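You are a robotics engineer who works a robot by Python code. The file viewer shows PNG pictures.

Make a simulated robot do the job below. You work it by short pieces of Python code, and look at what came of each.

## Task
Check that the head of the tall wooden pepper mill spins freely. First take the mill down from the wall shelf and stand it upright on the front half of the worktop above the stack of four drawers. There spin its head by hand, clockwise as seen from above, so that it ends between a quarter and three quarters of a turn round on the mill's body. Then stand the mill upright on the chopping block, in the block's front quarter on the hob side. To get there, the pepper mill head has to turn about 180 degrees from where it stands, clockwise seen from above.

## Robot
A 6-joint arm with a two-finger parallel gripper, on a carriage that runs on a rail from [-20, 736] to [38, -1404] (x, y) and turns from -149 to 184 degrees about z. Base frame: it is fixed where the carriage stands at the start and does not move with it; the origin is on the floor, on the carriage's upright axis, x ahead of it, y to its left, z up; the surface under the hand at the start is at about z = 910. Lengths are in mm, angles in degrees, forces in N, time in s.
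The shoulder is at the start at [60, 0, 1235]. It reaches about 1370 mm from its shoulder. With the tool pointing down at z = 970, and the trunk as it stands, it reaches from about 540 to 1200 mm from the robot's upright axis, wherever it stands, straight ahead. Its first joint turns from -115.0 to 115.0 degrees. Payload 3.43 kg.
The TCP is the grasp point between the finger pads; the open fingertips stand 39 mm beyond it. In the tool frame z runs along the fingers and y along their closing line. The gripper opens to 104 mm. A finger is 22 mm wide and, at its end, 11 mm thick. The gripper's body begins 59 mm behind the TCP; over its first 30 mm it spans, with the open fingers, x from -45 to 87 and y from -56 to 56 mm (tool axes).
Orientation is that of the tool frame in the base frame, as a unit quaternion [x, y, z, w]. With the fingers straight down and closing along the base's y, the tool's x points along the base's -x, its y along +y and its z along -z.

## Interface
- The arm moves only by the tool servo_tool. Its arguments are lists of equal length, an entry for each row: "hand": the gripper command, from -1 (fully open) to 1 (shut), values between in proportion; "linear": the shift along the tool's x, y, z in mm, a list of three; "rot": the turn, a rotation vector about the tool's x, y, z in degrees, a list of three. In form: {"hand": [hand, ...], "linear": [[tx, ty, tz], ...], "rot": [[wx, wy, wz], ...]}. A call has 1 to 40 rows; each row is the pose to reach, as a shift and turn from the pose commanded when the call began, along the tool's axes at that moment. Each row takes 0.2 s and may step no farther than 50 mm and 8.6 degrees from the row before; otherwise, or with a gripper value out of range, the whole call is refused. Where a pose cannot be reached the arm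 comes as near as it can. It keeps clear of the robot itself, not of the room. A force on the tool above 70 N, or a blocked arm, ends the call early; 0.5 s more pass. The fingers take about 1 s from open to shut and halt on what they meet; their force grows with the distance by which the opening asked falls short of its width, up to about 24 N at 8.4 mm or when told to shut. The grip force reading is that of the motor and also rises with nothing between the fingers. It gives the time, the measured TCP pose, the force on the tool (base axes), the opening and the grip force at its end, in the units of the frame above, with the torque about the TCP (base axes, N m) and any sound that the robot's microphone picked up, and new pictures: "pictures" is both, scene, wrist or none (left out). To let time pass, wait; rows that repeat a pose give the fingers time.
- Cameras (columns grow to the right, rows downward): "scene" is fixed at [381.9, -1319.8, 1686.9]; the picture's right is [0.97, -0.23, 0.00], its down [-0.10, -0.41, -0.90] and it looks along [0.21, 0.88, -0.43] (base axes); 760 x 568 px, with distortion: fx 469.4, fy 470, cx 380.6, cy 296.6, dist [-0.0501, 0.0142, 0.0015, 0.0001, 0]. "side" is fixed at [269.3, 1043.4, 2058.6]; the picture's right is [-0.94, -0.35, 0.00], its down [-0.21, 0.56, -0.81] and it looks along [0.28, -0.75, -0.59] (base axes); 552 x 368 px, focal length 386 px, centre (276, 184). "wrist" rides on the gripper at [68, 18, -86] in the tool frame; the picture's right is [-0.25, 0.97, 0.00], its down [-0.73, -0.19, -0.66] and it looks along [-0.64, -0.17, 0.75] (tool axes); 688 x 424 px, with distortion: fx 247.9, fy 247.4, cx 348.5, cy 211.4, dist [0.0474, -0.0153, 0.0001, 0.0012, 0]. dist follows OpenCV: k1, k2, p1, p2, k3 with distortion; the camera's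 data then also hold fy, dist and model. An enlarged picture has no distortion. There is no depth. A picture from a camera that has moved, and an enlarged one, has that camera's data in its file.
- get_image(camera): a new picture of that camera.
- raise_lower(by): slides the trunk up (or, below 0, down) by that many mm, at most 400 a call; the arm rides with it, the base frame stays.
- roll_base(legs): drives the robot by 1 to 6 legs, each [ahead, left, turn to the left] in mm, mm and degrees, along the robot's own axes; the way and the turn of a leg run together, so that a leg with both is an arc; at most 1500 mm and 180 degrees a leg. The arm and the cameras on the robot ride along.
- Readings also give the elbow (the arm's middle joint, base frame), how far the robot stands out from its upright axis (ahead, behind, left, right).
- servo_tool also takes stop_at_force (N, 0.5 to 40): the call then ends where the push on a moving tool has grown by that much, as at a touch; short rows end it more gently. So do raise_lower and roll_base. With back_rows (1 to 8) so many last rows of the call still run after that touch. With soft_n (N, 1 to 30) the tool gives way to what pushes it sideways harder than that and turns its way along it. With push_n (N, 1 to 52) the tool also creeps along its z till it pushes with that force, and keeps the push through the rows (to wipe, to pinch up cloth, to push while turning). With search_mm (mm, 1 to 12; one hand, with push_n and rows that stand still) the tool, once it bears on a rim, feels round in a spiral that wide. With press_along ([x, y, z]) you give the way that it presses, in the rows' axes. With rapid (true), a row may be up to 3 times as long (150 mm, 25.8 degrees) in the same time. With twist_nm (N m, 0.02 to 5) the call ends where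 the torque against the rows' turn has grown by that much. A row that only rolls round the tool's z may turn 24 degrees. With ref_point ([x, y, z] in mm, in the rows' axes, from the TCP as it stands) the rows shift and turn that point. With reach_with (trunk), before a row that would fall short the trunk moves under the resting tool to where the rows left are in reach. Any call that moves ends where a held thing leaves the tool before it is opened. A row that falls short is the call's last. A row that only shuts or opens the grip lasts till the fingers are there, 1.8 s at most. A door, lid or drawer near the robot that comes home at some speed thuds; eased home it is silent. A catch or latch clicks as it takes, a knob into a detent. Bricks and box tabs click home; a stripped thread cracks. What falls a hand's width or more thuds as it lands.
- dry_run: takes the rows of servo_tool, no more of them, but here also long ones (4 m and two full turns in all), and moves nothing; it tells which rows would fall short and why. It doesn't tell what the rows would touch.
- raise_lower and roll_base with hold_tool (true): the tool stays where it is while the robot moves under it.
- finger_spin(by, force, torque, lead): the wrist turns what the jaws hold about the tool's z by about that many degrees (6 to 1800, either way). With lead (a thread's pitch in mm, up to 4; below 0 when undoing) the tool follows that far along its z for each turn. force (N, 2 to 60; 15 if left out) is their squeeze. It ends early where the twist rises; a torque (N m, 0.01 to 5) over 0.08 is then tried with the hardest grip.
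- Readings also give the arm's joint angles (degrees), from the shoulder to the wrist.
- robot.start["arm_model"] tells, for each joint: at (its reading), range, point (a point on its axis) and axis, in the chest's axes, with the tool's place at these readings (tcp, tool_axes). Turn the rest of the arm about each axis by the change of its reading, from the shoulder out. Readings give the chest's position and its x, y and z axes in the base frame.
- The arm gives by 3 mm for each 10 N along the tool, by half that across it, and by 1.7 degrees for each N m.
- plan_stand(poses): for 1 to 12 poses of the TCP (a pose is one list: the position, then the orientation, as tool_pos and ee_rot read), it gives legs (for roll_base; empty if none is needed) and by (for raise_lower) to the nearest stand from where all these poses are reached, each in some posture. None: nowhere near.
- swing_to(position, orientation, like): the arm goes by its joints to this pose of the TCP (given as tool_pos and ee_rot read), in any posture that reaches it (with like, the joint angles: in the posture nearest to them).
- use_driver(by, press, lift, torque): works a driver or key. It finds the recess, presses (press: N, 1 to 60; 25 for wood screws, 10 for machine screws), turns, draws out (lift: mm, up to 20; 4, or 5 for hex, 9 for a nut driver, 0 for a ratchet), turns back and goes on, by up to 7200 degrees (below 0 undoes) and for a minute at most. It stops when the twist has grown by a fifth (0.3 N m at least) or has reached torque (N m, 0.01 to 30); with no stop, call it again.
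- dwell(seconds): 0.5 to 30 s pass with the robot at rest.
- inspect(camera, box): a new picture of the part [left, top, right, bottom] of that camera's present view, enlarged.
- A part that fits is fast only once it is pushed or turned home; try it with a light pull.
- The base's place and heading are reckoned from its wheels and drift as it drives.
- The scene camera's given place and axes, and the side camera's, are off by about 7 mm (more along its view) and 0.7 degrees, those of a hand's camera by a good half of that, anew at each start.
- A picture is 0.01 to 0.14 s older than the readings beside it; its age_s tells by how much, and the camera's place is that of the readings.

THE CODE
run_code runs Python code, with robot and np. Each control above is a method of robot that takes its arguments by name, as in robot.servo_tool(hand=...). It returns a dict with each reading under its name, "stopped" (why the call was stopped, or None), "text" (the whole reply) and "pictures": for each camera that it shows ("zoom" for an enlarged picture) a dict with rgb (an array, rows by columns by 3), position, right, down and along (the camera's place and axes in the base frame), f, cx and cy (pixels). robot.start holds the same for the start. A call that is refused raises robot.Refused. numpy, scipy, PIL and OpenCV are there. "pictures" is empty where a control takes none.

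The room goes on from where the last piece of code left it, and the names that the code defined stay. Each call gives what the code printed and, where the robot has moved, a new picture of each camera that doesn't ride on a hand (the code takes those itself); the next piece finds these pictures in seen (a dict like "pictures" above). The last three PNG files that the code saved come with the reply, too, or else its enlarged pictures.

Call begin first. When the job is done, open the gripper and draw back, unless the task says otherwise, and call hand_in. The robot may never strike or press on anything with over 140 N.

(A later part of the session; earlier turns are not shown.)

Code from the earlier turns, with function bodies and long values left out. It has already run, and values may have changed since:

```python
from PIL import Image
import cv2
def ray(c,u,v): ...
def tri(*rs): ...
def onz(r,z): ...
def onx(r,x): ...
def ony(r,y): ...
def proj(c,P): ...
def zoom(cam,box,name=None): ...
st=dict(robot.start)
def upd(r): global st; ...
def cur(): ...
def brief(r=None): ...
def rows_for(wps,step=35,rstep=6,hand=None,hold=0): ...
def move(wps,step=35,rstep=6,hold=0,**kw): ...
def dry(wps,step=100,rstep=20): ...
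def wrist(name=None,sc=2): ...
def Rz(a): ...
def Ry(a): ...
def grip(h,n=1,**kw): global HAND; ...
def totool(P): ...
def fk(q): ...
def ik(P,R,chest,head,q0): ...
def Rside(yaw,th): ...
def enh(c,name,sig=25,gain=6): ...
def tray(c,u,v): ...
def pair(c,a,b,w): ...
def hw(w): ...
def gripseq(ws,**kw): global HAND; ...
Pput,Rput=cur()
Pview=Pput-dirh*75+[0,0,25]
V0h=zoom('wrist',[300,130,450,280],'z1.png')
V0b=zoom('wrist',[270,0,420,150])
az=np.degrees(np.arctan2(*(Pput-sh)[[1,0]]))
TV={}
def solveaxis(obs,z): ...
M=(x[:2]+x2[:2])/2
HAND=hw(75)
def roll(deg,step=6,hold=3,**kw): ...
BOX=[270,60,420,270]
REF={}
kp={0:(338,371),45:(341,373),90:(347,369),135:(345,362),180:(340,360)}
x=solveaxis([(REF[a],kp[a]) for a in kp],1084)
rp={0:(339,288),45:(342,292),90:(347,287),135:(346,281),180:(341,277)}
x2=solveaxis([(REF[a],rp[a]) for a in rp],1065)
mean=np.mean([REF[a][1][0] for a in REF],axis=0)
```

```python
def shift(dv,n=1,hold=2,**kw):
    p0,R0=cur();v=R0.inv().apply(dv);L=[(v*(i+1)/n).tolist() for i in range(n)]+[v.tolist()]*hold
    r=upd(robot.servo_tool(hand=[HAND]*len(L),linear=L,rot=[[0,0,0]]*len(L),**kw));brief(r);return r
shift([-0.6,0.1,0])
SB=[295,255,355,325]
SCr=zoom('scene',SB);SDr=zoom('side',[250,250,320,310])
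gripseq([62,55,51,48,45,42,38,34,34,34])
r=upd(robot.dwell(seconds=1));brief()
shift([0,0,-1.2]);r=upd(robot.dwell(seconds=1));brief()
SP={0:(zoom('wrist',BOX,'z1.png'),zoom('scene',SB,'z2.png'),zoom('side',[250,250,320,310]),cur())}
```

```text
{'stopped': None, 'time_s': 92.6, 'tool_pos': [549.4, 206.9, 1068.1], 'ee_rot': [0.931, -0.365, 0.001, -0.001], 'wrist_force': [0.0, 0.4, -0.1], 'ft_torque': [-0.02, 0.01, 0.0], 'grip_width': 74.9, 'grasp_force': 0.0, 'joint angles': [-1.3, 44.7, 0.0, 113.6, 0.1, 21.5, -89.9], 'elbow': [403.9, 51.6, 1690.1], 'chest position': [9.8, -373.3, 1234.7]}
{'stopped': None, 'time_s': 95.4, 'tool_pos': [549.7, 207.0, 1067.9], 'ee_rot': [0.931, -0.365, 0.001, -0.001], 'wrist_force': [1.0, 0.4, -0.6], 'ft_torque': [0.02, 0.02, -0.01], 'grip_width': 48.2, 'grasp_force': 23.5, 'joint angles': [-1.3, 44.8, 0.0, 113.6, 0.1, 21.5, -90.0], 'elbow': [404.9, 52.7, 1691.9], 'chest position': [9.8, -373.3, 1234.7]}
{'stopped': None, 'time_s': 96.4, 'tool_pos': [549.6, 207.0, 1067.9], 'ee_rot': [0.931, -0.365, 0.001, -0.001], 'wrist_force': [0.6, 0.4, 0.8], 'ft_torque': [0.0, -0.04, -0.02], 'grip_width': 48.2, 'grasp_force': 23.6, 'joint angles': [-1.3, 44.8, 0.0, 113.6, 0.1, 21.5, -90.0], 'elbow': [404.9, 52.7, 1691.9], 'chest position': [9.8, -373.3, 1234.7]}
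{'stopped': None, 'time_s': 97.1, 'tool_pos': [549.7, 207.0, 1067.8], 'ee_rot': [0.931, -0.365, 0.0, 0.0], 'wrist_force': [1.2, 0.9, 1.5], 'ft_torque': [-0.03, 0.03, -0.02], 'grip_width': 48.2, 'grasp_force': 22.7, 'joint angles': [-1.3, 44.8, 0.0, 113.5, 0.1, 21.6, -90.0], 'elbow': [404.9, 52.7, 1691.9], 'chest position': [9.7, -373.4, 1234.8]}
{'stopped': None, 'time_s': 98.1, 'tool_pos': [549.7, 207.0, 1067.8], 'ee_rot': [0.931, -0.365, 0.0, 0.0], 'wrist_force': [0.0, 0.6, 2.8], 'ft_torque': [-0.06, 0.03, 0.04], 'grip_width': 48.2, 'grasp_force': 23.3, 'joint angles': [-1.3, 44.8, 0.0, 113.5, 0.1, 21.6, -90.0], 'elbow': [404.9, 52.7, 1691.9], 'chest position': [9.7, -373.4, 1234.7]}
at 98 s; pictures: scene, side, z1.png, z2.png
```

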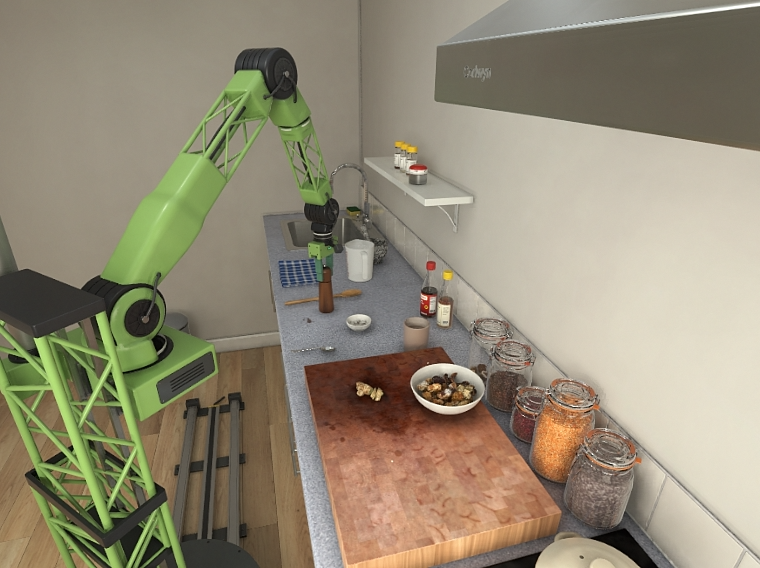

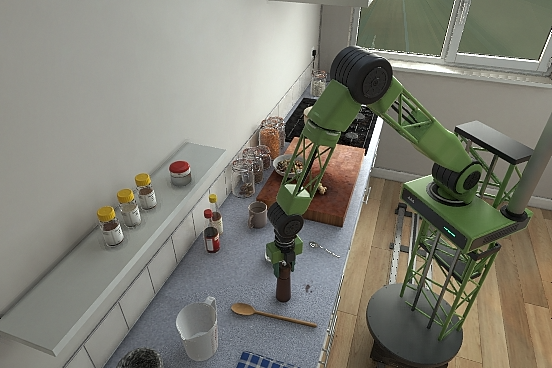

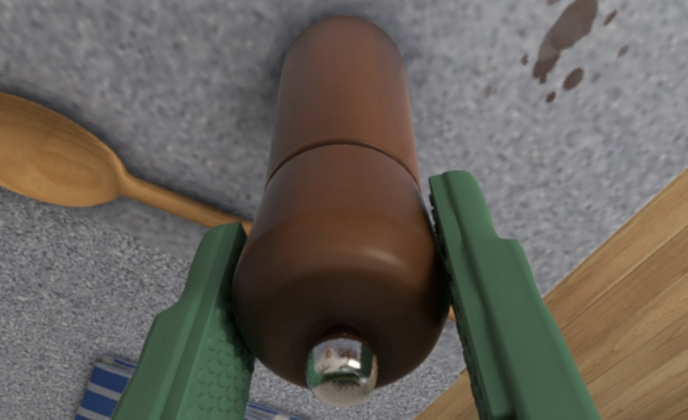

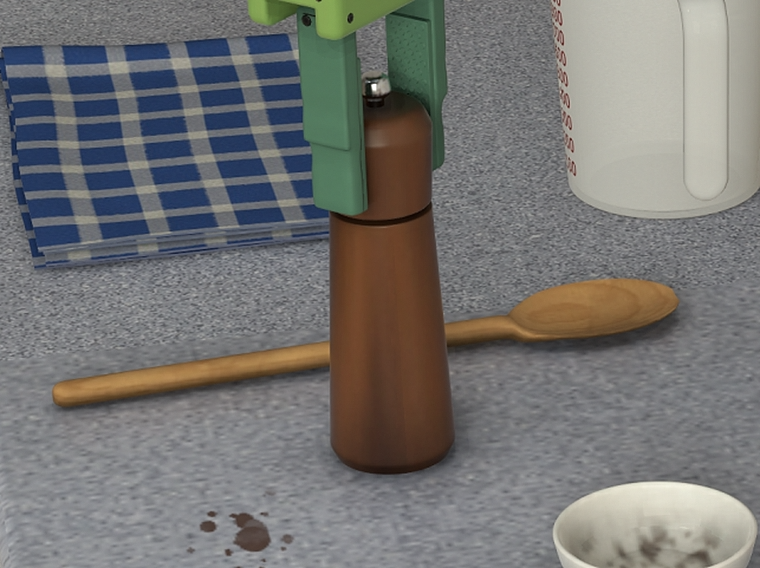

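```python
shift([0,0,-0.6])
roll(30,3,twist_nm=0.4)
r=upd(robot.dwell(seconds=0.6));brief()
SP[30]=(zoom('wrist',BOX,'z1.png'),zoom('scene',SB),zoom('side',[250,250,320,310]),cur())
def hp(img,sx=1.5,sy=6,big=8,gain=10):
    g=np.log(img.astype(np.float32).sum(2)+10)
    a=cv2.GaussianBlur(g,(0,0),sigmaX=sx,sigmaY=sy);b=cv2.GaussianBlur(g,(0,0),sigmaX=big,sigmaY=sy)
    return np.clip(128+(a-b)*255*gain,0,255).astype(np.uint8)
def cmp(keys,name='z2.png'):
    top=np.hstack([SP[k][1]['rgb'][60:490,310:470] for k in keys])
    bot=np.hstack([hp(SP[k][1]['rgb'])[60:490,310:470] for k in keys])
    im=np.vstack([np.clip(top*1.6,0,255).astype(np.uint8),np.dstack([bot]*3)])
    Image.fromarray(im).resize((int(im.shape[1]*1.5),int(im.shape[0]*1.2))).save(name)
cmp([0,30])
```

```text
{'stopped': None, 'time_s': 98.8, 'tool_pos': [549.8, 208.7, 1067.5], 'ee_rot': [0.931, -0.365, 0.0, 0.002], 'wrist_force': [0.0, -2.0, 3.4], 'ft_torque': [-0.1, 0.06, 0.02], 'grip_width': 48.2, 'grasp_force': 23.1, 'joint angles': [-1.4, 44.9, 0.0, 113.4, 0.0, 21.9, -89.8], 'elbow': [404.2, 53.7, 1691.3], 'chest position': [9.8, -373.4, 1234.7]}
{'stopped': None, 'time_s': 101.5, 'tool_pos': [548.8, 207.5, 1067.1], 'ee_rot': [0.803, -0.595, 0.002, 0.001], 'wrist_force': [0.4, -0.8, 4.1], 'ft_torque': [-0.04, 0.18, 0.02], 'grip_width': 48.2, 'grasp_force': 23.6, 'joint angles': [-1.4, 44.8, 0.0, 113.5, -0.5, 21.9, -59.2], 'elbow': [404.4, 53.7, 1693.2], 'chest position': [9.7, -373.4, 1234.7]}
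{'stopped': None, 'time_s': 102.1, 'tool_pos': [548.8, 207.5, 1067.1], 'ee_rot': [0.803, -0.595, 0.001, 0.002], 'wrist_force': [-0.2, 0.4, 3.5], 'ft_torque': [-0.01, 0.13, 0.0], 'grip_width': 48.2, 'grasp_force': 23.2, 'joint angles': [-1.4, 44.8, 0.0, 113.5, -0.5, 21.9, -59.3], 'elbow': [404.4, 53.7, 1693.2], 'chest position': [9.7, -373.4, 1234.7]}
at 102 s; pictures: scene, side, z1.png, z2.png
```

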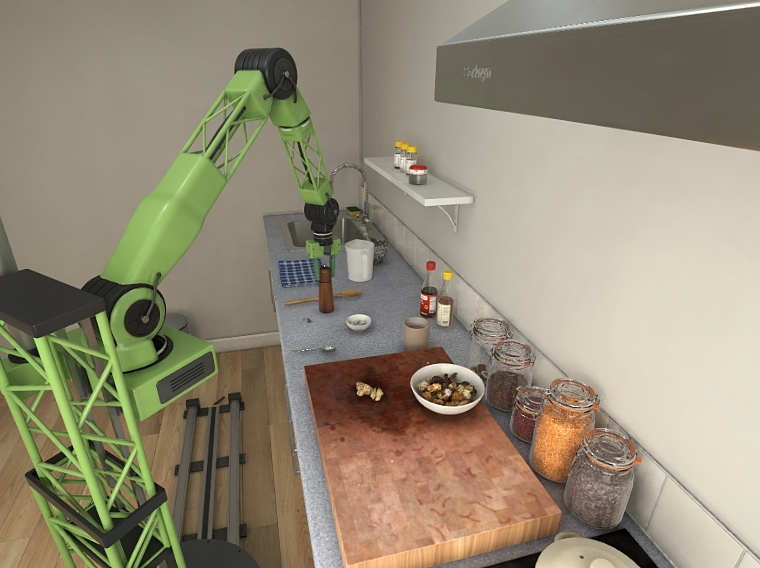

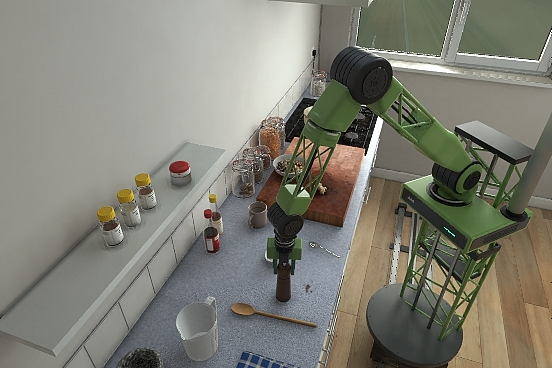

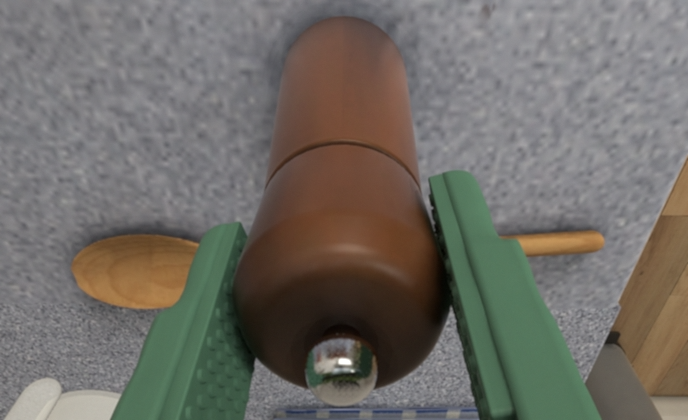

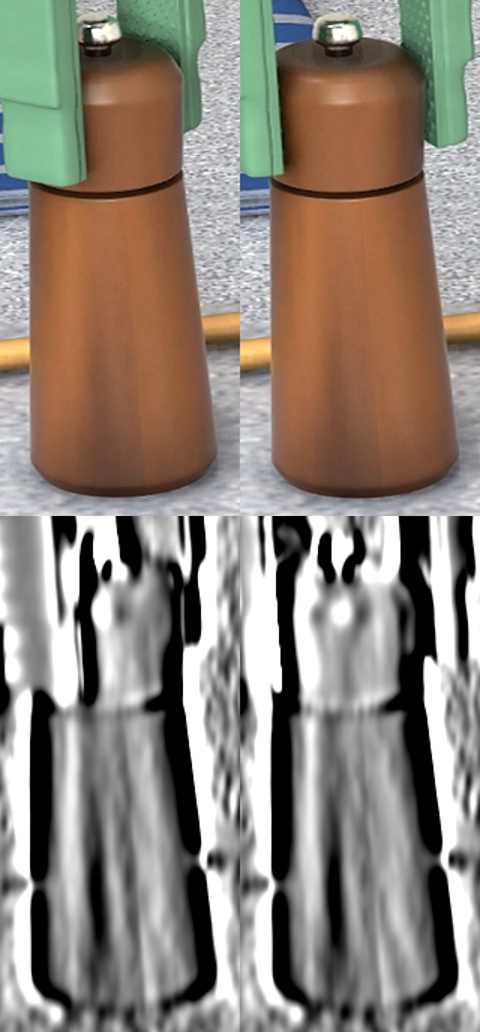

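```python
prev=30
for a in (60,90,135,180):
    r=roll(a-prev,3,twist_nm=0.4);prev=a
    SP[a]=(zoom('wrist',BOX),zoom('scene',SB),zoom('side',[250,250,320,310]),cur())
    if r['stopped'] or np.linalg.norm(r['wrist_force'])>12: break
cmp(list(SP))
Image.fromarray(np.hstack([SP[a][0]['rgb'][:,220:470] for a in SP])).save('z1.png')
```

```text
{'stopped': None, 'time_s': 104.8, 'tool_pos': [548.9, 207.0, 1066.7], 'ee_rot': [-0.624, 0.781, -0.001, -0.002], 'wrist_force': [-0.2, -1.5, 3.8], 'ft_torque': [-0.01, 0.06, 0.01], 'grip_width': 48.2, 'grasp_force': 23.2, 'joint angles': [-1.4, 44.8, 0.0, 113.4, -0.3, 21.9, -29.6], 'elbow': [405.0, 51.6, 1693.4], 'chest position': [9.7, -373.5, 1234.7]}
{'stopped': None, 'time_s': 107.5, 'tool_pos': [548.8, 206.5, 1066.6], 'ee_rot': [-0.398, 0.917, 0.001, 0.001], 'wrist_force': [0.3, -1.3, 2.9], 'ft_torque': [-0.09, -0.07, 0.02], 'grip_width': 48.2, 'grasp_force': 23.4, 'joint angles': [-1.3, 44.8, 0.0, 113.6, 0.4, 21.5, -0.2], 'elbow': [403.6, 52.1, 1690.8], 'chest position': [9.7, -373.4, 1234.7]}
{'stopped': None, 'time_s': 111.2, 'tool_pos': [548.7, 206.7, 1066.6], 'ee_rot': [-0.019, 1.0, 0.001, 0.002], 'wrist_force': [-0.3, -0.4, 3.0], 'ft_torque': [0.11, 0.0, 0.0], 'grip_width': 48.2, 'grasp_force': 23.1, 'joint angles': [-1.3, 44.8, 0.0, 113.7, -0.1, 21.3, 45.2], 'elbow': [405.8, 50.7, 1692.7], 'chest position': [9.7, -373.4, 1234.7]}
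{'stopped': None, 'time_s': 114.9, 'tool_pos': [550.3, 207.5, 1067.0], 'ee_rot': [0.367, 0.93, 0.001, 0.003], 'wrist_force': [1.2, 0.6, 2.8], 'ft_torque': [0.08, -0.04, -0.02], 'grip_width': 48.2, 'grasp_force': 22.9, 'joint angles': [-1.4, 44.8, 0.0, 113.6, -0.8, 21.4, 91.0], 'elbow': [403.1, 51.7, 1691.6], 'chest position': [9.8, -373.3, 1234.7]}
at 115 s; pictures: scene, side, z2.png, z1.png
```

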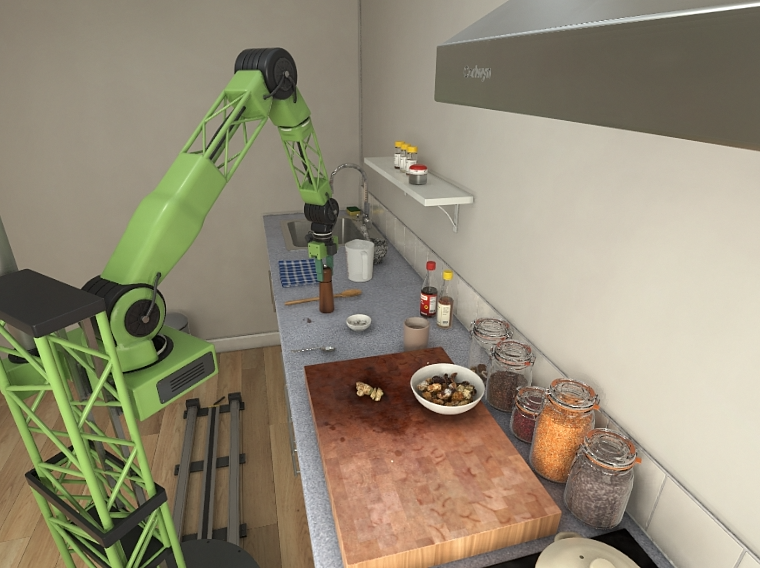

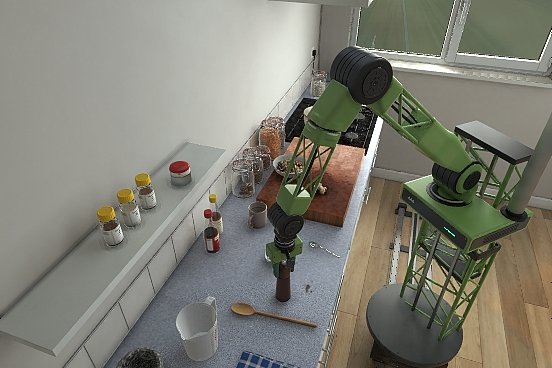

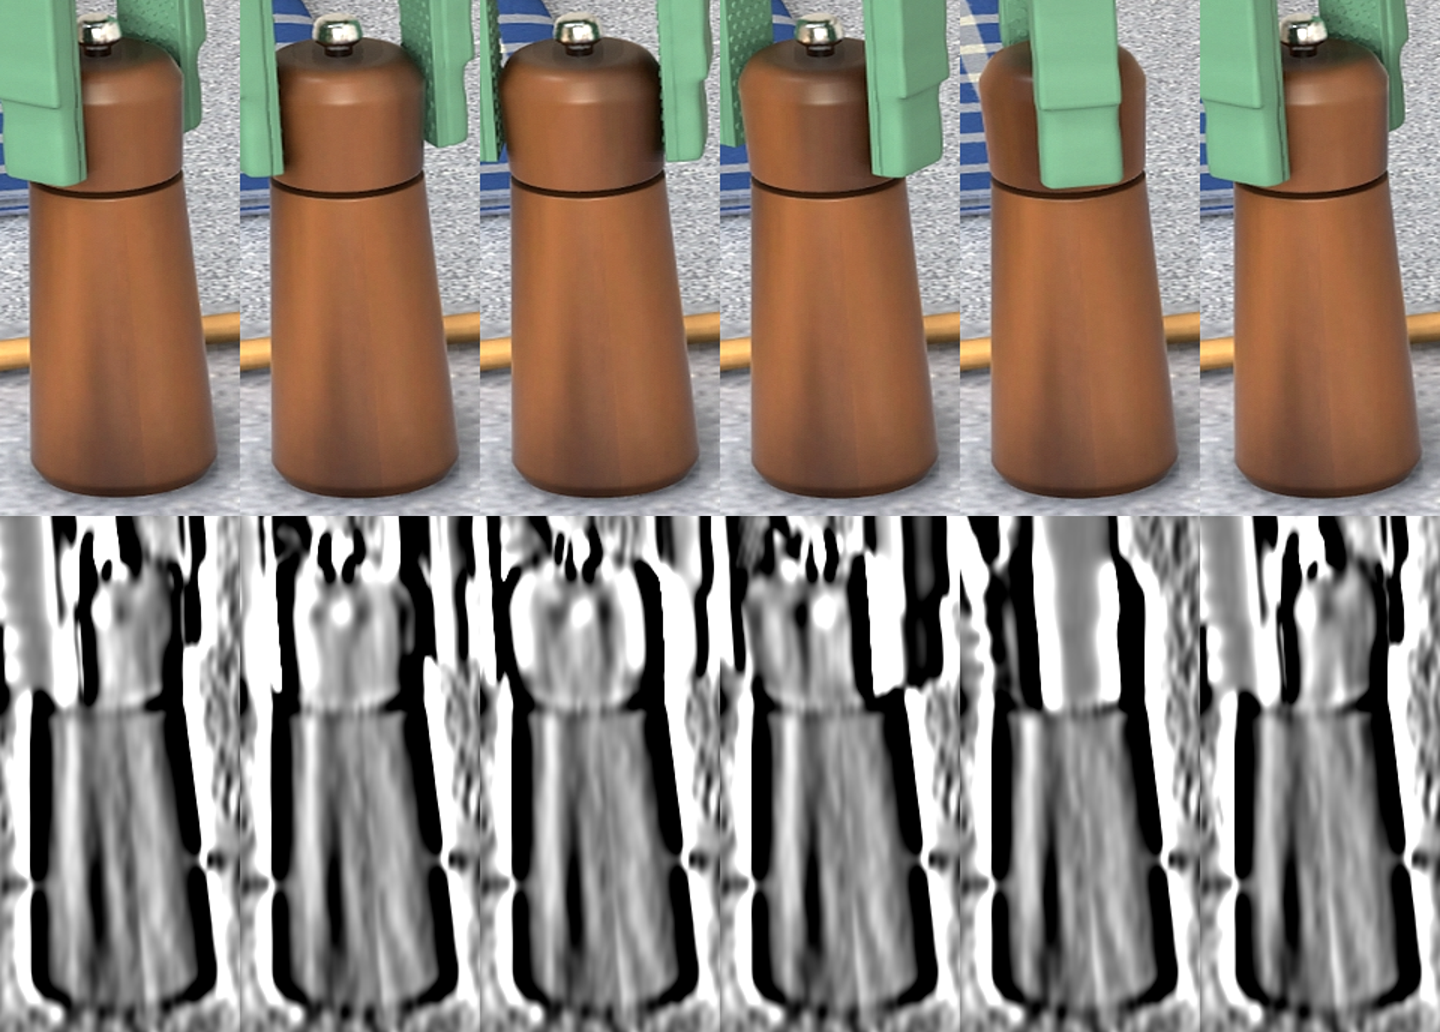

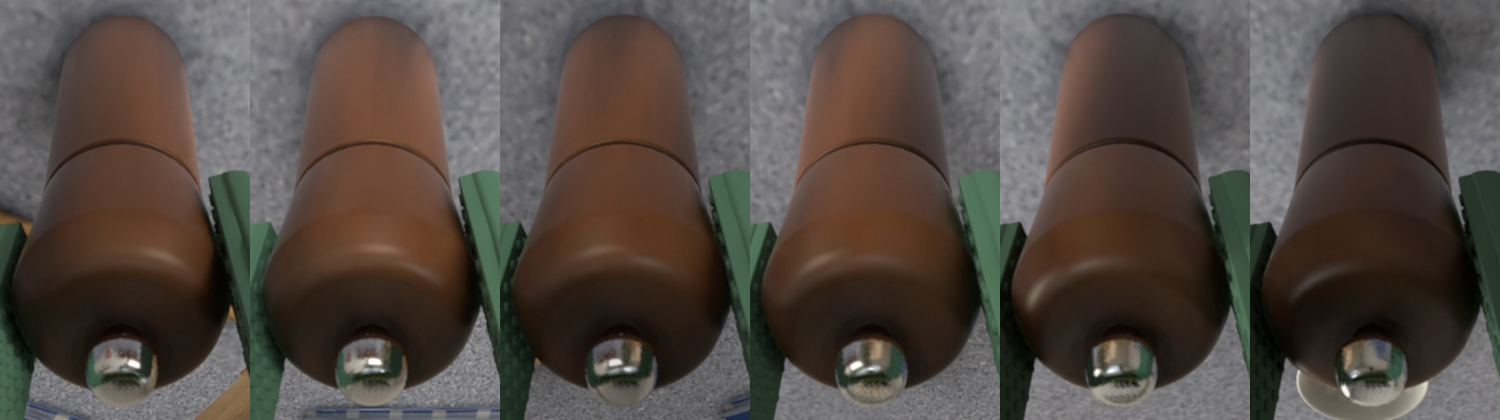

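```python
shift([0,0,1.2])
gripseq([42,46,50,54,62,75,75])
AFT=(zoom('wrist',BOX),zoom('scene',SB),cur())
def wp(c): return hp(c['rgb'],1.2,7,7,22)[20:290,250:440]
rows=[np.hstack([wp(SP[a][0]) for a in SP]),np.hstack([wp(REF[a][0]) for a in REF]+[wp(AFT[0])])]
im=np.vstack(rows);Image.fromarray(im).resize((int(im.shape[1]*1.3),int(im.shape[0]*1.3))).save('z1.png')
```

```text
{'stopped': None, 'time_s': 115.6, 'tool_pos': [550.3, 207.5, 1066.9], 'ee_rot': [0.367, 0.93, 0.001, 0.003], 'wrist_force': [-0.3, 0.1, 1.2], 'ft_torque': [0.05, -0.04, -0.01], 'grip_width': 48.2, 'grasp_force': 23.3, 'joint angles': [-1.4, 44.8, 0.0, 113.5, -0.9, 21.5, 91.1], 'elbow': [403.1, 51.7, 1691.6], 'chest position': [9.8, -373.3, 1234.7]}
{'stopped': None, 'time_s': 117.6, 'tool_pos': [550.2, 207.7, 1066.6], 'ee_rot': [0.366, 0.93, 0.001, 0.0], 'wrist_force': [-0.1, -0.4, 0.0], 'ft_torque': [-0.02, 0.0, -0.03], 'grip_width': 74.1, 'grasp_force': 0.0, 'joint angles': [-1.3, 44.8, 0.0, 113.5, 0.0, 21.6, 90.2], 'elbow': [405.5, 50.6, 1691.9], 'chest position': [9.8, -373.3, 1234.7]}
at 118 s; pictures: scene, side, z1.png
```

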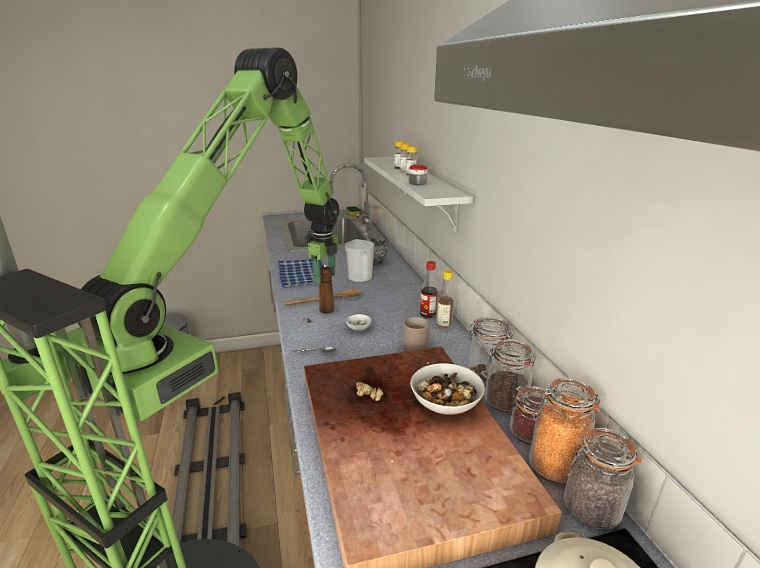

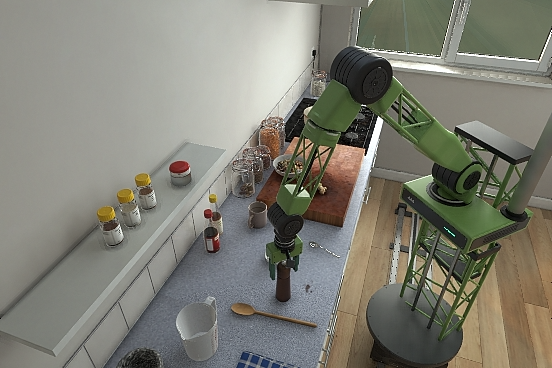

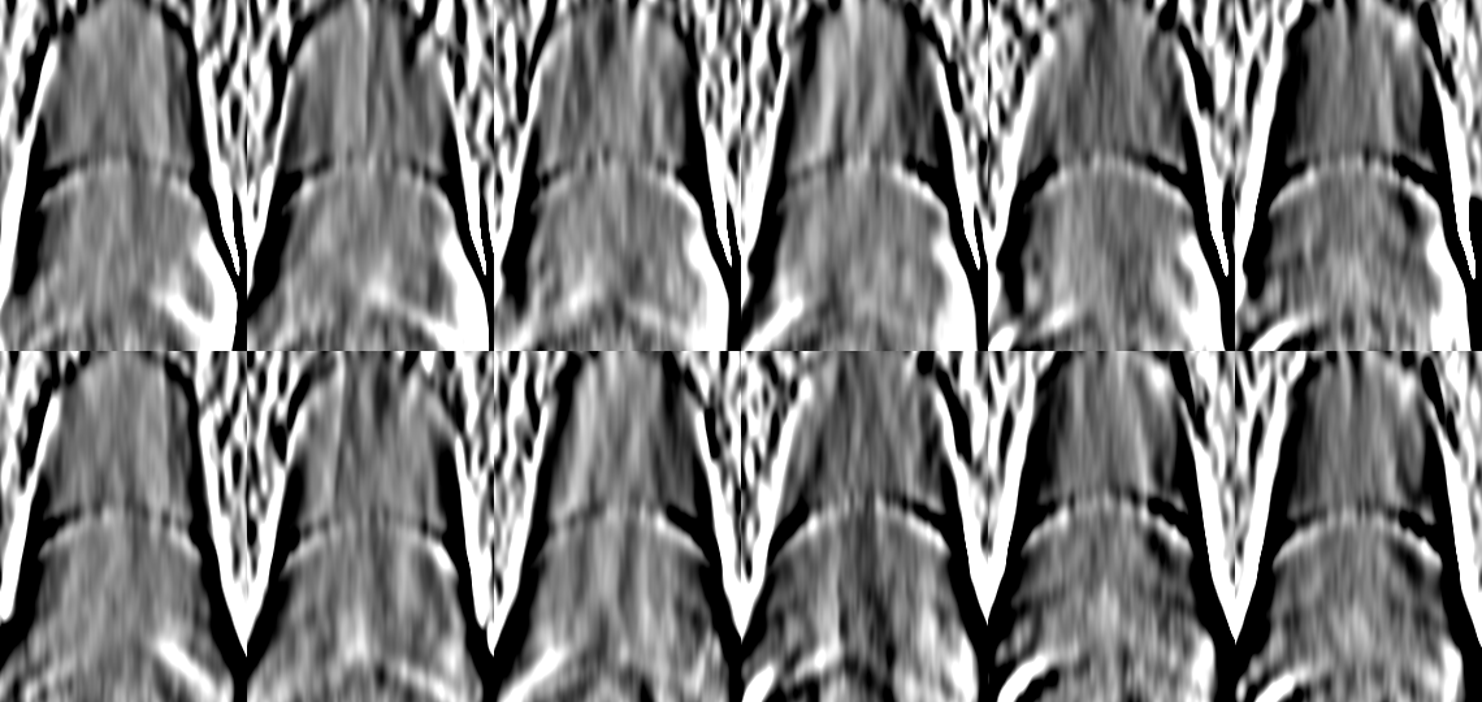

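```python
p0,R0=cur()
move([([p0[0],p0[1],1170],R0)],step=15,hold=1)
HAND=hw(84)
move([([M[0],M[1],1170],Rside(az,90))],rstep=8,hold=2)
SC2=zoom('scene',[280,240,380,340]);SD2=zoom('side',[250,250,320,310])
wps=[([Pview[0]+5,Pview[1]+5,1150],Rside(az,55)),(Pview+[0,0,50],Rside(az,42)),(Pview,Rput)]
d=dry(wps,20,4)
if 'every row' in d['text']:
    move(wps,step=20,rstep=3.5,hold=3)
    V1=wrist('w.png',1)
    V1h=zoom('wrist',[300,130,450,280]);V1b=zoom('wrist',[270,0,420,150])
    f=lambda c:np.dstack([hp(c['rgb'],1.2,4,7,16)]*3)[:,130:450]
    g=lambda c:np.clip(c['rgb']*1.5,0,255).astype(np.uint8)[:,130:450]
    Image.fromarray(np.vstack([np.hstack([g(V0h),g(V1h),g(V0b),g(V1b)]),np.hstack([f(V0h),f(V1h),f(V0b),f(V1b)])])).save('z1.png')
```

```text
{'stopped': None, 'time_s': 119.6, 'tool_pos': [549.1, 209.7, 1171.1], 'ee_rot': [0.366, 0.93, 0.0, 0.0], 'wrist_force': [0.2, 0.5, 0.2], 'ft_torque': [0.0, -0.01, -0.02], 'grip_width': 74.1, 'grasp_force': 0.1, 'joint angles': [-1.5, 37.3, 0.0, 111.7, 0.0, 30.9, 90.4], 'elbow': [360.8, 3.6, 1753.8], 'chest position': [9.9, -373.2, 1234.7]}
{'stopped': None, 'time_s': 122.4, 'tool_pos': [552.1, 206.2, 1169.7], 'ee_rot': [-0.403, 0.915, 0.002, 0.0], 'wrist_force': [0.3, 0.3, 0.0], 'ft_torque': [0.04, 0.0, 0.0], 'grip_width': 83.7, 'grasp_force': 0.0, 'joint angles': [-1.1, 37.4, 0.0, 111.7, 0.3, 30.8, -0.9], 'elbow': [364.7, 2.4, 1753.1], 'chest position': [9.8, -373.3, 1234.7]}
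every row is in reach
{'stopped': None, 'time_s': 127.1, 'tool_pos': [492.6, 150.9, 1013.8], 'ee_rot': [-0.328, 0.776, 0.203, 0.5], 'wrist_force': [0.6, -0.4, -0.4], 'ft_torque': [-0.01, 0.02, 0.02], 'grip_width': 83.7, 'grasp_force': 0.0, 'joint angles': [-2.7, 60.4, 0.0, 146.3, 3.2, -91.9, 0.8], 'elbow': [464.5, 136.4, 1536.2], 'chest position': [9.7, -373.2, 1234.7]}
at 127 s; pictures: scene, side, w.png, z1.png
```

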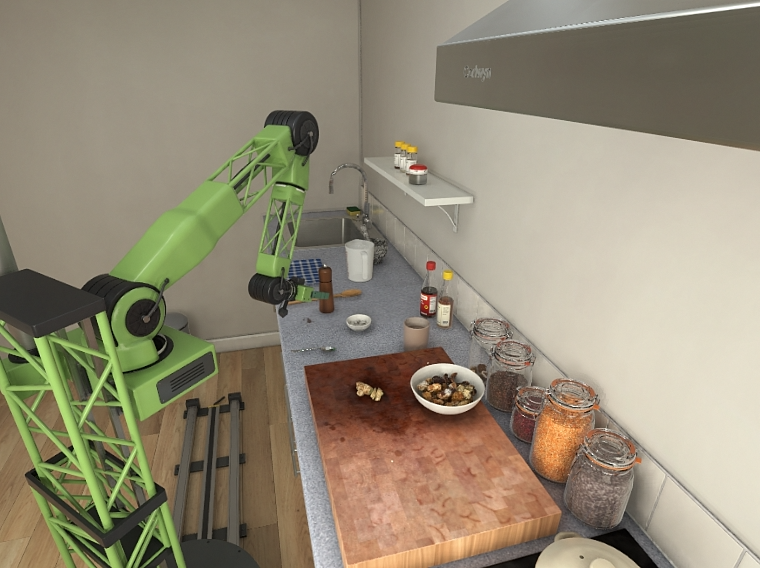

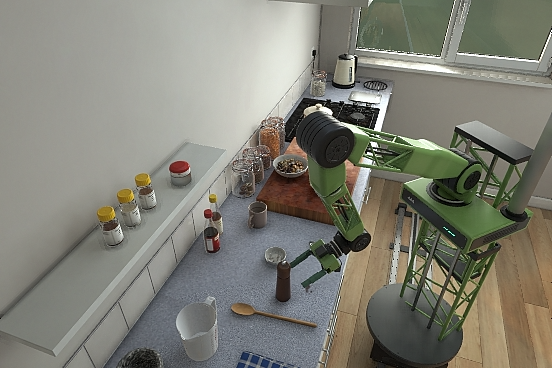

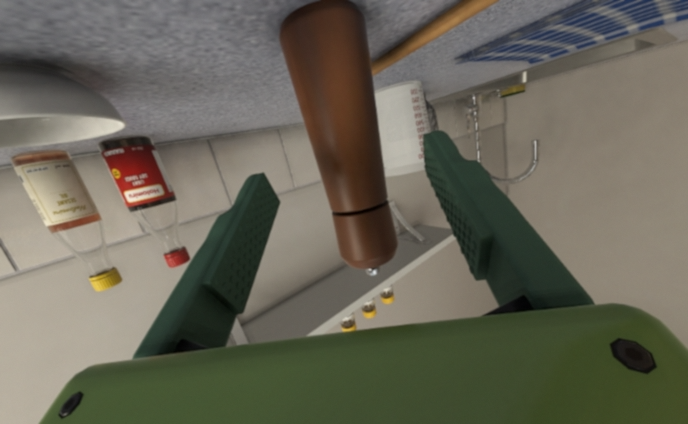

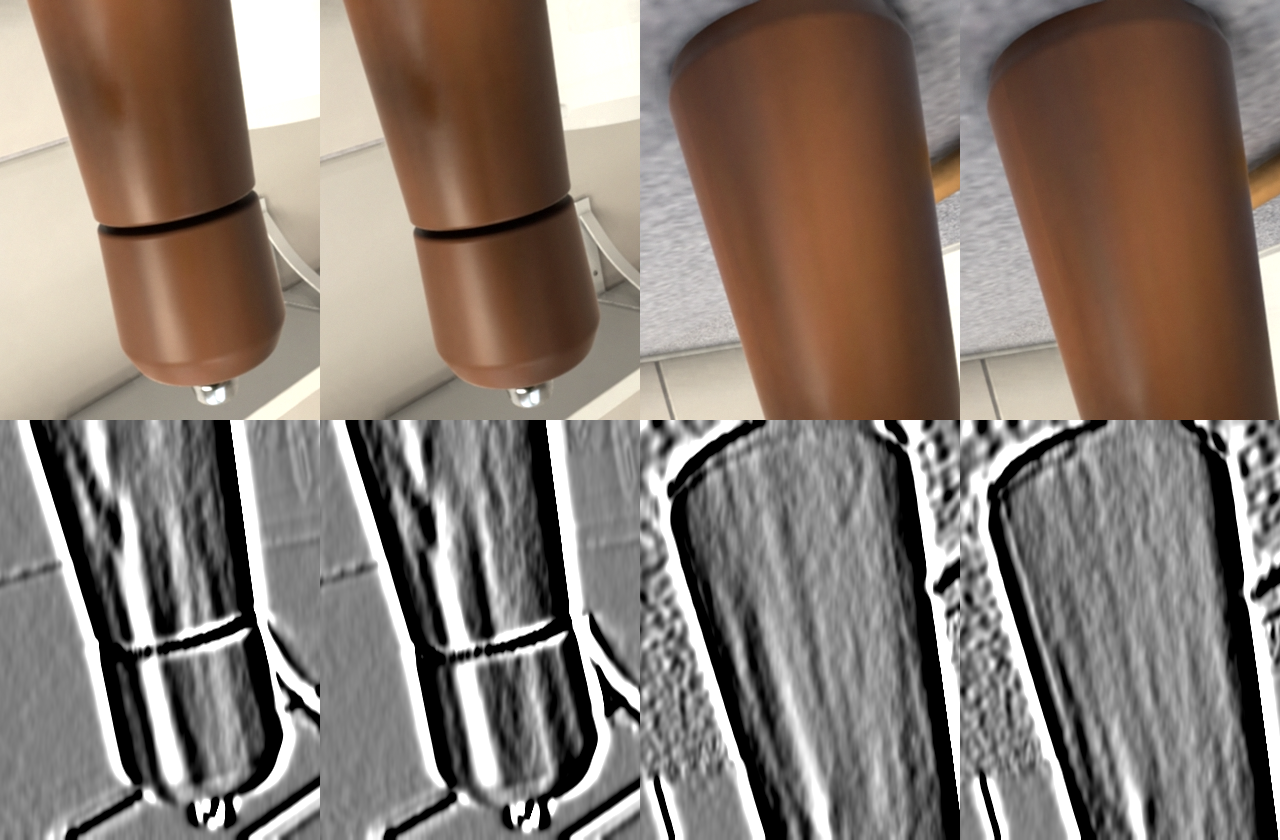

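```python
def rad(h): return np.interp(h,[0,5,117,120,156,165],[26,27.7,22,22.3,24,18])
def projN(c,P):
    q=P-c['position'];return c['f']*(q@c['right'])/(q@c['along'])+c['cx'],c['f']*(q@c['down'])/(q@c['along'])+c['cy']
def unwrap(c,ctr,z0,h0,h1,span=60,azc=None):
    v=np.array(c['position'][:2])-ctr;a0=np.degrees(np.arctan2(v[1],v[0])) if azc is None else azc
    A,H=np.meshgrid(np.radians(a0+np.arange(-span,span,.5)),np.arange(h1,h0,-.5))
    P=np.dstack([ctr[0]+rad(H)*np.cos(A),ctr[1]+rad(H)*np.sin(A),z0+H]);u,w=projN(c,P)
    return cv2.remap(c['rgb'],u.astype(np.float32),w.astype(np.float32),cv2.INTER_LINEAR),a0
# scene camera: its own estimate of the axis
cS=SP[0][1];ctrS=onz(ray(cS,376,86),1086)[:2];print(ctrS)
ims=[unwrap(SP[a][1],ctrS,912,10,110)[0] for a in SP]
pr=[]
for im in ims:
    g=np.log(im.astype(np.float32).sum(2)).mean(0);pr.append(cv2.GaussianBlur(g[None],(0,0),1)[0]-cv2.GaussianBlur(g[None],(0,0),5)[0])
import matplotlib
```

```text
[539.7 217. ]
Traceback (most recent call last):
  File "code34", line 16, in <module>
    import matplotlib
ModuleNotFoundError: No module named 'matplotlib'
at 127 s; pictures: none, as the robot has not moved
```

```python
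body=np.vstack([hp(im,1,12,6,25)[60:180] for im in ims])
hs=[]
for a in SP:
    c,(p,R)=SP[a][0],SP[a][3];ctr=onz(ray(c,342,290),1065)[:2]
    im,_=unwrap(c,ctr,909,124,154);hs.append(cv2.resize(hp(im,1.5,12,8,30),(240,120)))
Image.fromarray(np.hstack([body,np.vstack(hs)])).resize((1200,1080)).save('z1.png')
```

```text
at 127 s; pictures: z1.png
```

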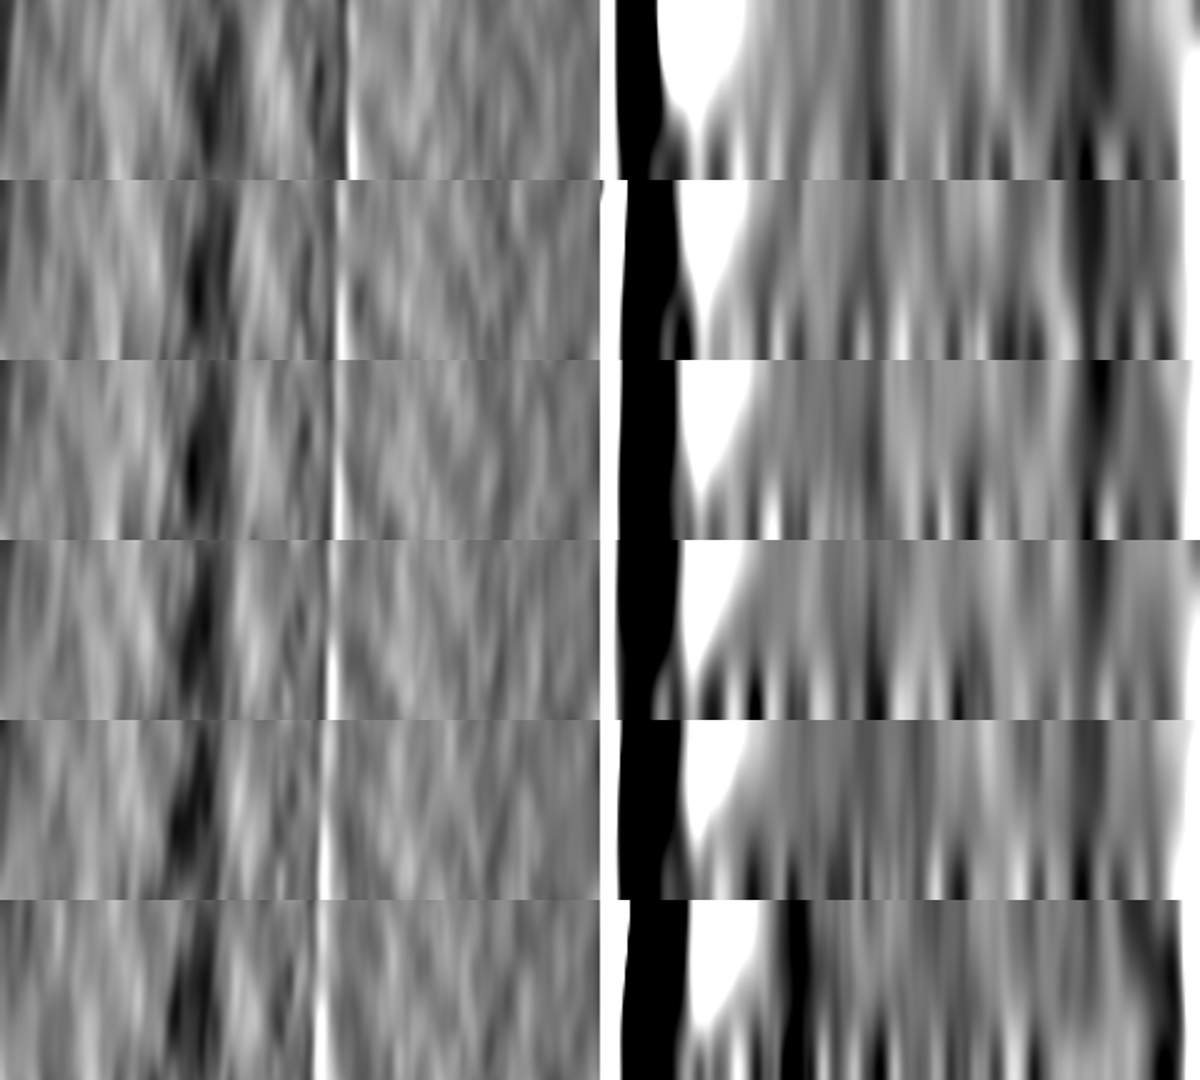

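```python
Pg=np.array([546.7,204.0,989.5]);Rg=Rside(46,25)
move([(Pg,Rg)],step=10,hold=3,stop_at_force=6)
Wh=wrist('w.png',1)
if not st['stopped']:
    gripseq([70,60,55,51,47,43,38,30,30,30])
    Pg2,Rg2=cur()
    zoom('scene',[280,240,380,340],'z1.png')
```

```text
{'stopped': None, 'time_s': 131.1, 'tool_pos': [546.6, 202.7, 989.6], 'ee_rot': [-0.332, 0.777, 0.212, 0.492], 'wrist_force': [0.0, 0.4, -0.3], 'ft_torque': [-0.02, -0.02, -0.02], 'grip_width': 83.7, 'grasp_force': 0.0, 'joint angles': [-1.6, 60.4, 0.0, 136.6, 0.9, -81.7, 0.5], 'elbow': [474.7, 128.3, 1535.3], 'chest position': [9.8, -373.3, 1234.7]}
{'stopped': None, 'time_s': 133.7, 'tool_pos': [546.7, 202.8, 989.5], 'ee_rot': [-0.331, 0.778, 0.211, 0.491], 'wrist_force': [0.2, 0.3, -0.4], 'ft_torque': [0.0, 0.01, 0.0], 'grip_width': 49.6, 'grasp_force': 23.3, 'joint angles': [-1.6, 60.4, 0.0, 136.6, 0.9, -81.7, 0.5], 'elbow': [474.7, 128.3, 1535.3], 'chest position': [9.8, -373.3, 1234.7]}
at 134 s; pictures: scene, side, w.png, z1.png
```

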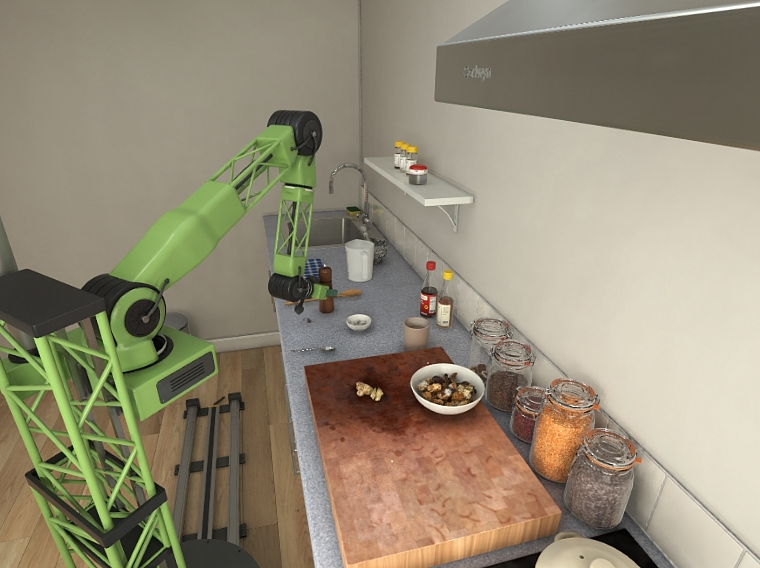

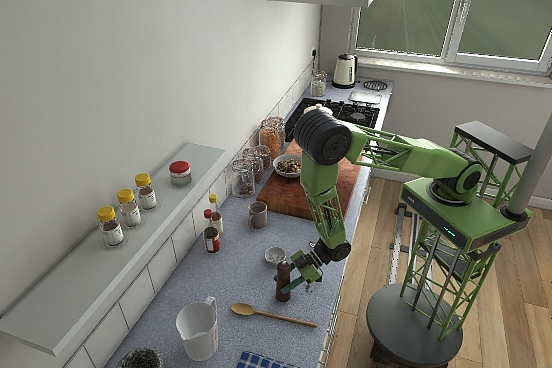

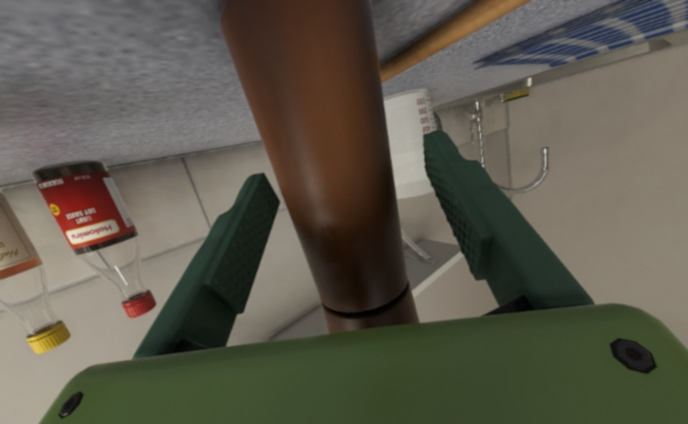

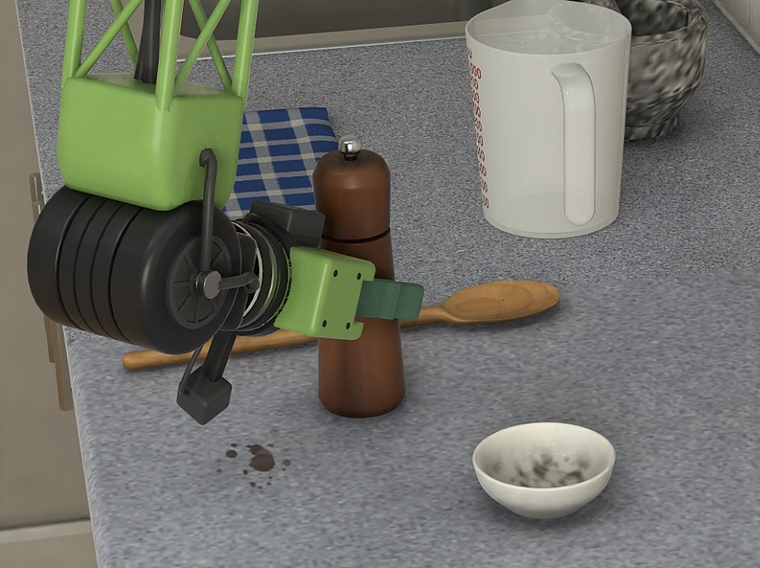

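```python
move([(Pg2+[0,0,25],Rg2)],step=8)
wps=[([540,198,1260],Rg2)]
d=dry(wps,25)
if 'every row' in d['text']:
    move(wps,step=25,hold=1)
    r=upd(robot.roll_base(legs=[[0,0,-44]]));brief();print(r['robot x, y, heading'])
    if not r['stopped']:
        r=upd(robot.roll_base(legs=[[0,270,0]]));brief();print(r['robot x, y, heading'])
    Wg=wrist('w.png',1)
```

```text
{'stopped': None, 'time_s': 134.9, 'tool_pos': [546.6, 204.5, 1015.2], 'ee_rot': [-0.331, 0.778, 0.211, 0.491], 'wrist_force': [0.3, 0.4, -2.5], 'ft_torque': [0.0, 0.05, 0.02], 'grip_width': 49.6, 'grasp_force': 23.4, 'joint angles': [-1.6, 57.9, 0.0, 137.3, 1.0, -79.8, 0.5], 'elbow': [462.3, 120.2, 1562.8], 'chest position': [10.0, -373.1, 1234.7]}
every row is in reach
{'stopped': None, 'time_s': 137.5, 'tool_pos': [538.9, 197.5, 1257.4], 'ee_rot': [-0.332, 0.777, 0.212, 0.491], 'wrist_force': [0.6, 0.3, -1.1], 'ft_torque': [0.01, 0.03, -0.03], 'grip_width': 49.6, 'grasp_force': 24.4, 'joint angles': [-1.7, 31.9, 0.0, 138.8, 1.3, -55.4, 0.0], 'elbow': [329.0, -32.4, 1795.5], 'chest position': [9.5, -373.4, 1234.7]}
{'stopped': None, 'time_s': 140.0, 'tool_pos': [787.1, -332.0, 1257.8], 'ee_rot': [-0.015, 0.845, 0.011, 0.535], 'wrist_force': [0.4, 0.8, -1.8], 'ft_torque': [0.0, 0.02, 0.01], 'grip_width': 49.6, 'grasp_force': 23.4, 'joint angles': [-1.7, 31.9, 0.0, 138.8, 1.2, -55.4, 0.0], 'elbow': [473.1, -346.9, 1796.6], 'chest position': [9.8, -373.2, 1234.7]}
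[8.2, -372.6, 1.9]
{'stopped': None, 'time_s': 142.2, 'tool_pos': [779.3, -63.0, 1258.0], 'ee_rot': [-0.014, 0.845, 0.011, 0.535], 'wrist_force': [-0.1, 0.7, -2.4], 'ft_torque': [-0.01, -0.01, 0.01], 'grip_width': 49.6, 'grasp_force': 24.4, 'joint angles': [-1.6, 31.9, 0.0, 138.8, 1.2, -55.4, 0.0], 'elbow': [465.2, -73.0, 1793.3], 'chest position': [3.1, -99.3, 1235.5]}
[3.5, -99.2, 1.4]
at 142 s; pictures: scene, side, w.png
```

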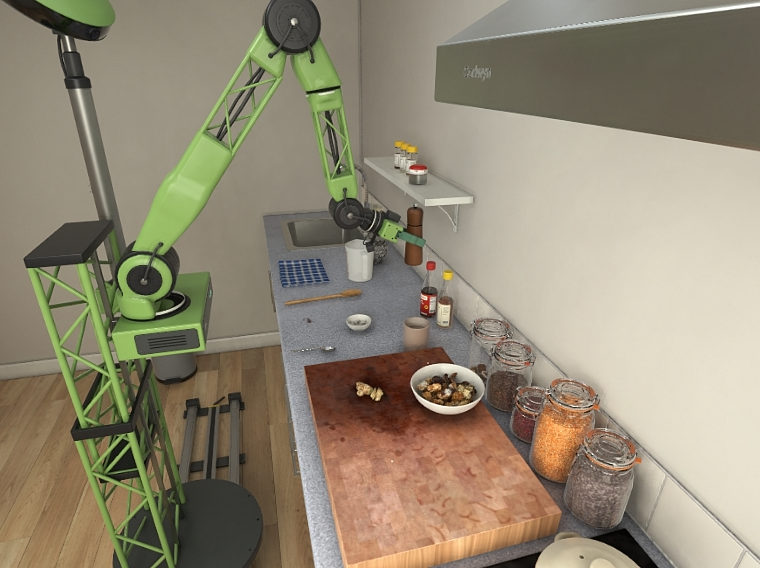

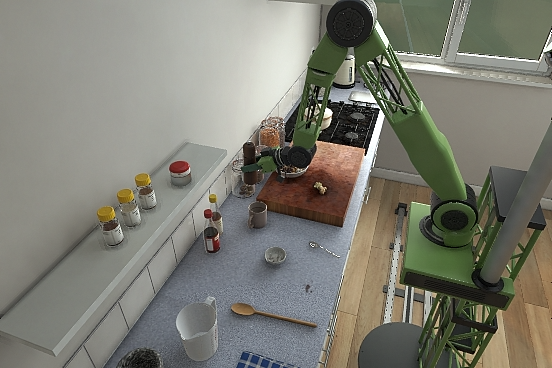

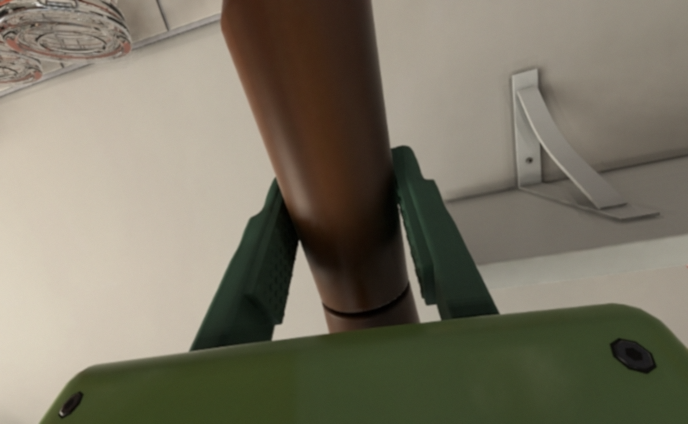

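```python
r=upd(robot.roll_base(legs=[[0,0,-49]]));brief();print(r['robot x, y, heading'])
FL=np.array([424,-230.]);FH=np.array([447,-823.]);BH=np.array([845,-816.]);BS=np.array([823,-218.])
Q=.75*(.25*FL+.75*FH)+.25*(.25*BS+.75*BH);print(Q)
p0,R0=cur()
z=R0.apply([0,0,1]);yaw=np.degrees(np.arctan2(z[1],z[0]));z2=Rg2.apply([0,0,1]);yaw0=np.degrees(np.arctan2(z2[1],z2[0]))
Rfin=Rz(yaw-yaw0)*Rg2
dh=np.array([np.cos(np.radians(yaw)),np.sin(np.radians(yaw))]);T=Q-dh*4
wps=[([T[0],T[1],1220],Rfin),([T[0],T[1],1085],Rfin)]
d=dry(wps,25)
if 'every row' in d['text'] and not r['stopped']:
    move(wps,step=20,hold=2)
    zoom('side',[270,70,410,230],'z2.png')
```

```text
{'stopped': None, 'time_s': 145.0, 'tool_pos': [533.7, -665.8, 1257.8], 'ee_rot': [0.342, 0.772, -0.215, 0.49], 'wrist_force': [-0.2, -0.2, -1.5], 'ft_torque': [-0.01, 0.02, 0.0], 'grip_width': 49.6, 'grasp_force': 23.8, 'joint angles': [-1.6, 31.9, 0.0, 138.8, 1.2, -55.4, 0.0], 'elbow': [322.2, -436.8, 1795.7], 'chest position': [3.1, -99.2, 1235.5]}
[3.4, -100.4, -48.0]
[ 540.8 -672.7]
every row is in reach
{'stopped': None, 'time_s': 147.4, 'tool_pos': [538.7, -672.6, 1084.7], 'ee_rot': [0.343, 0.772, -0.216, 0.49], 'wrist_force': [0.2, -0.2, -1.8], 'ft_torque': [0.01, 0.04, 0.0], 'grip_width': 49.6, 'grasp_force': 23.2, 'joint angles': [-1.7, 50.5, 0.0, 139.1, 1.1, -74.2, 0.4], 'elbow': [430.5, -553.1, 1638.6], 'chest position': [3.2, -99.4, 1235.5]}
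at 147 s; pictures: scene, side, z2.png
```

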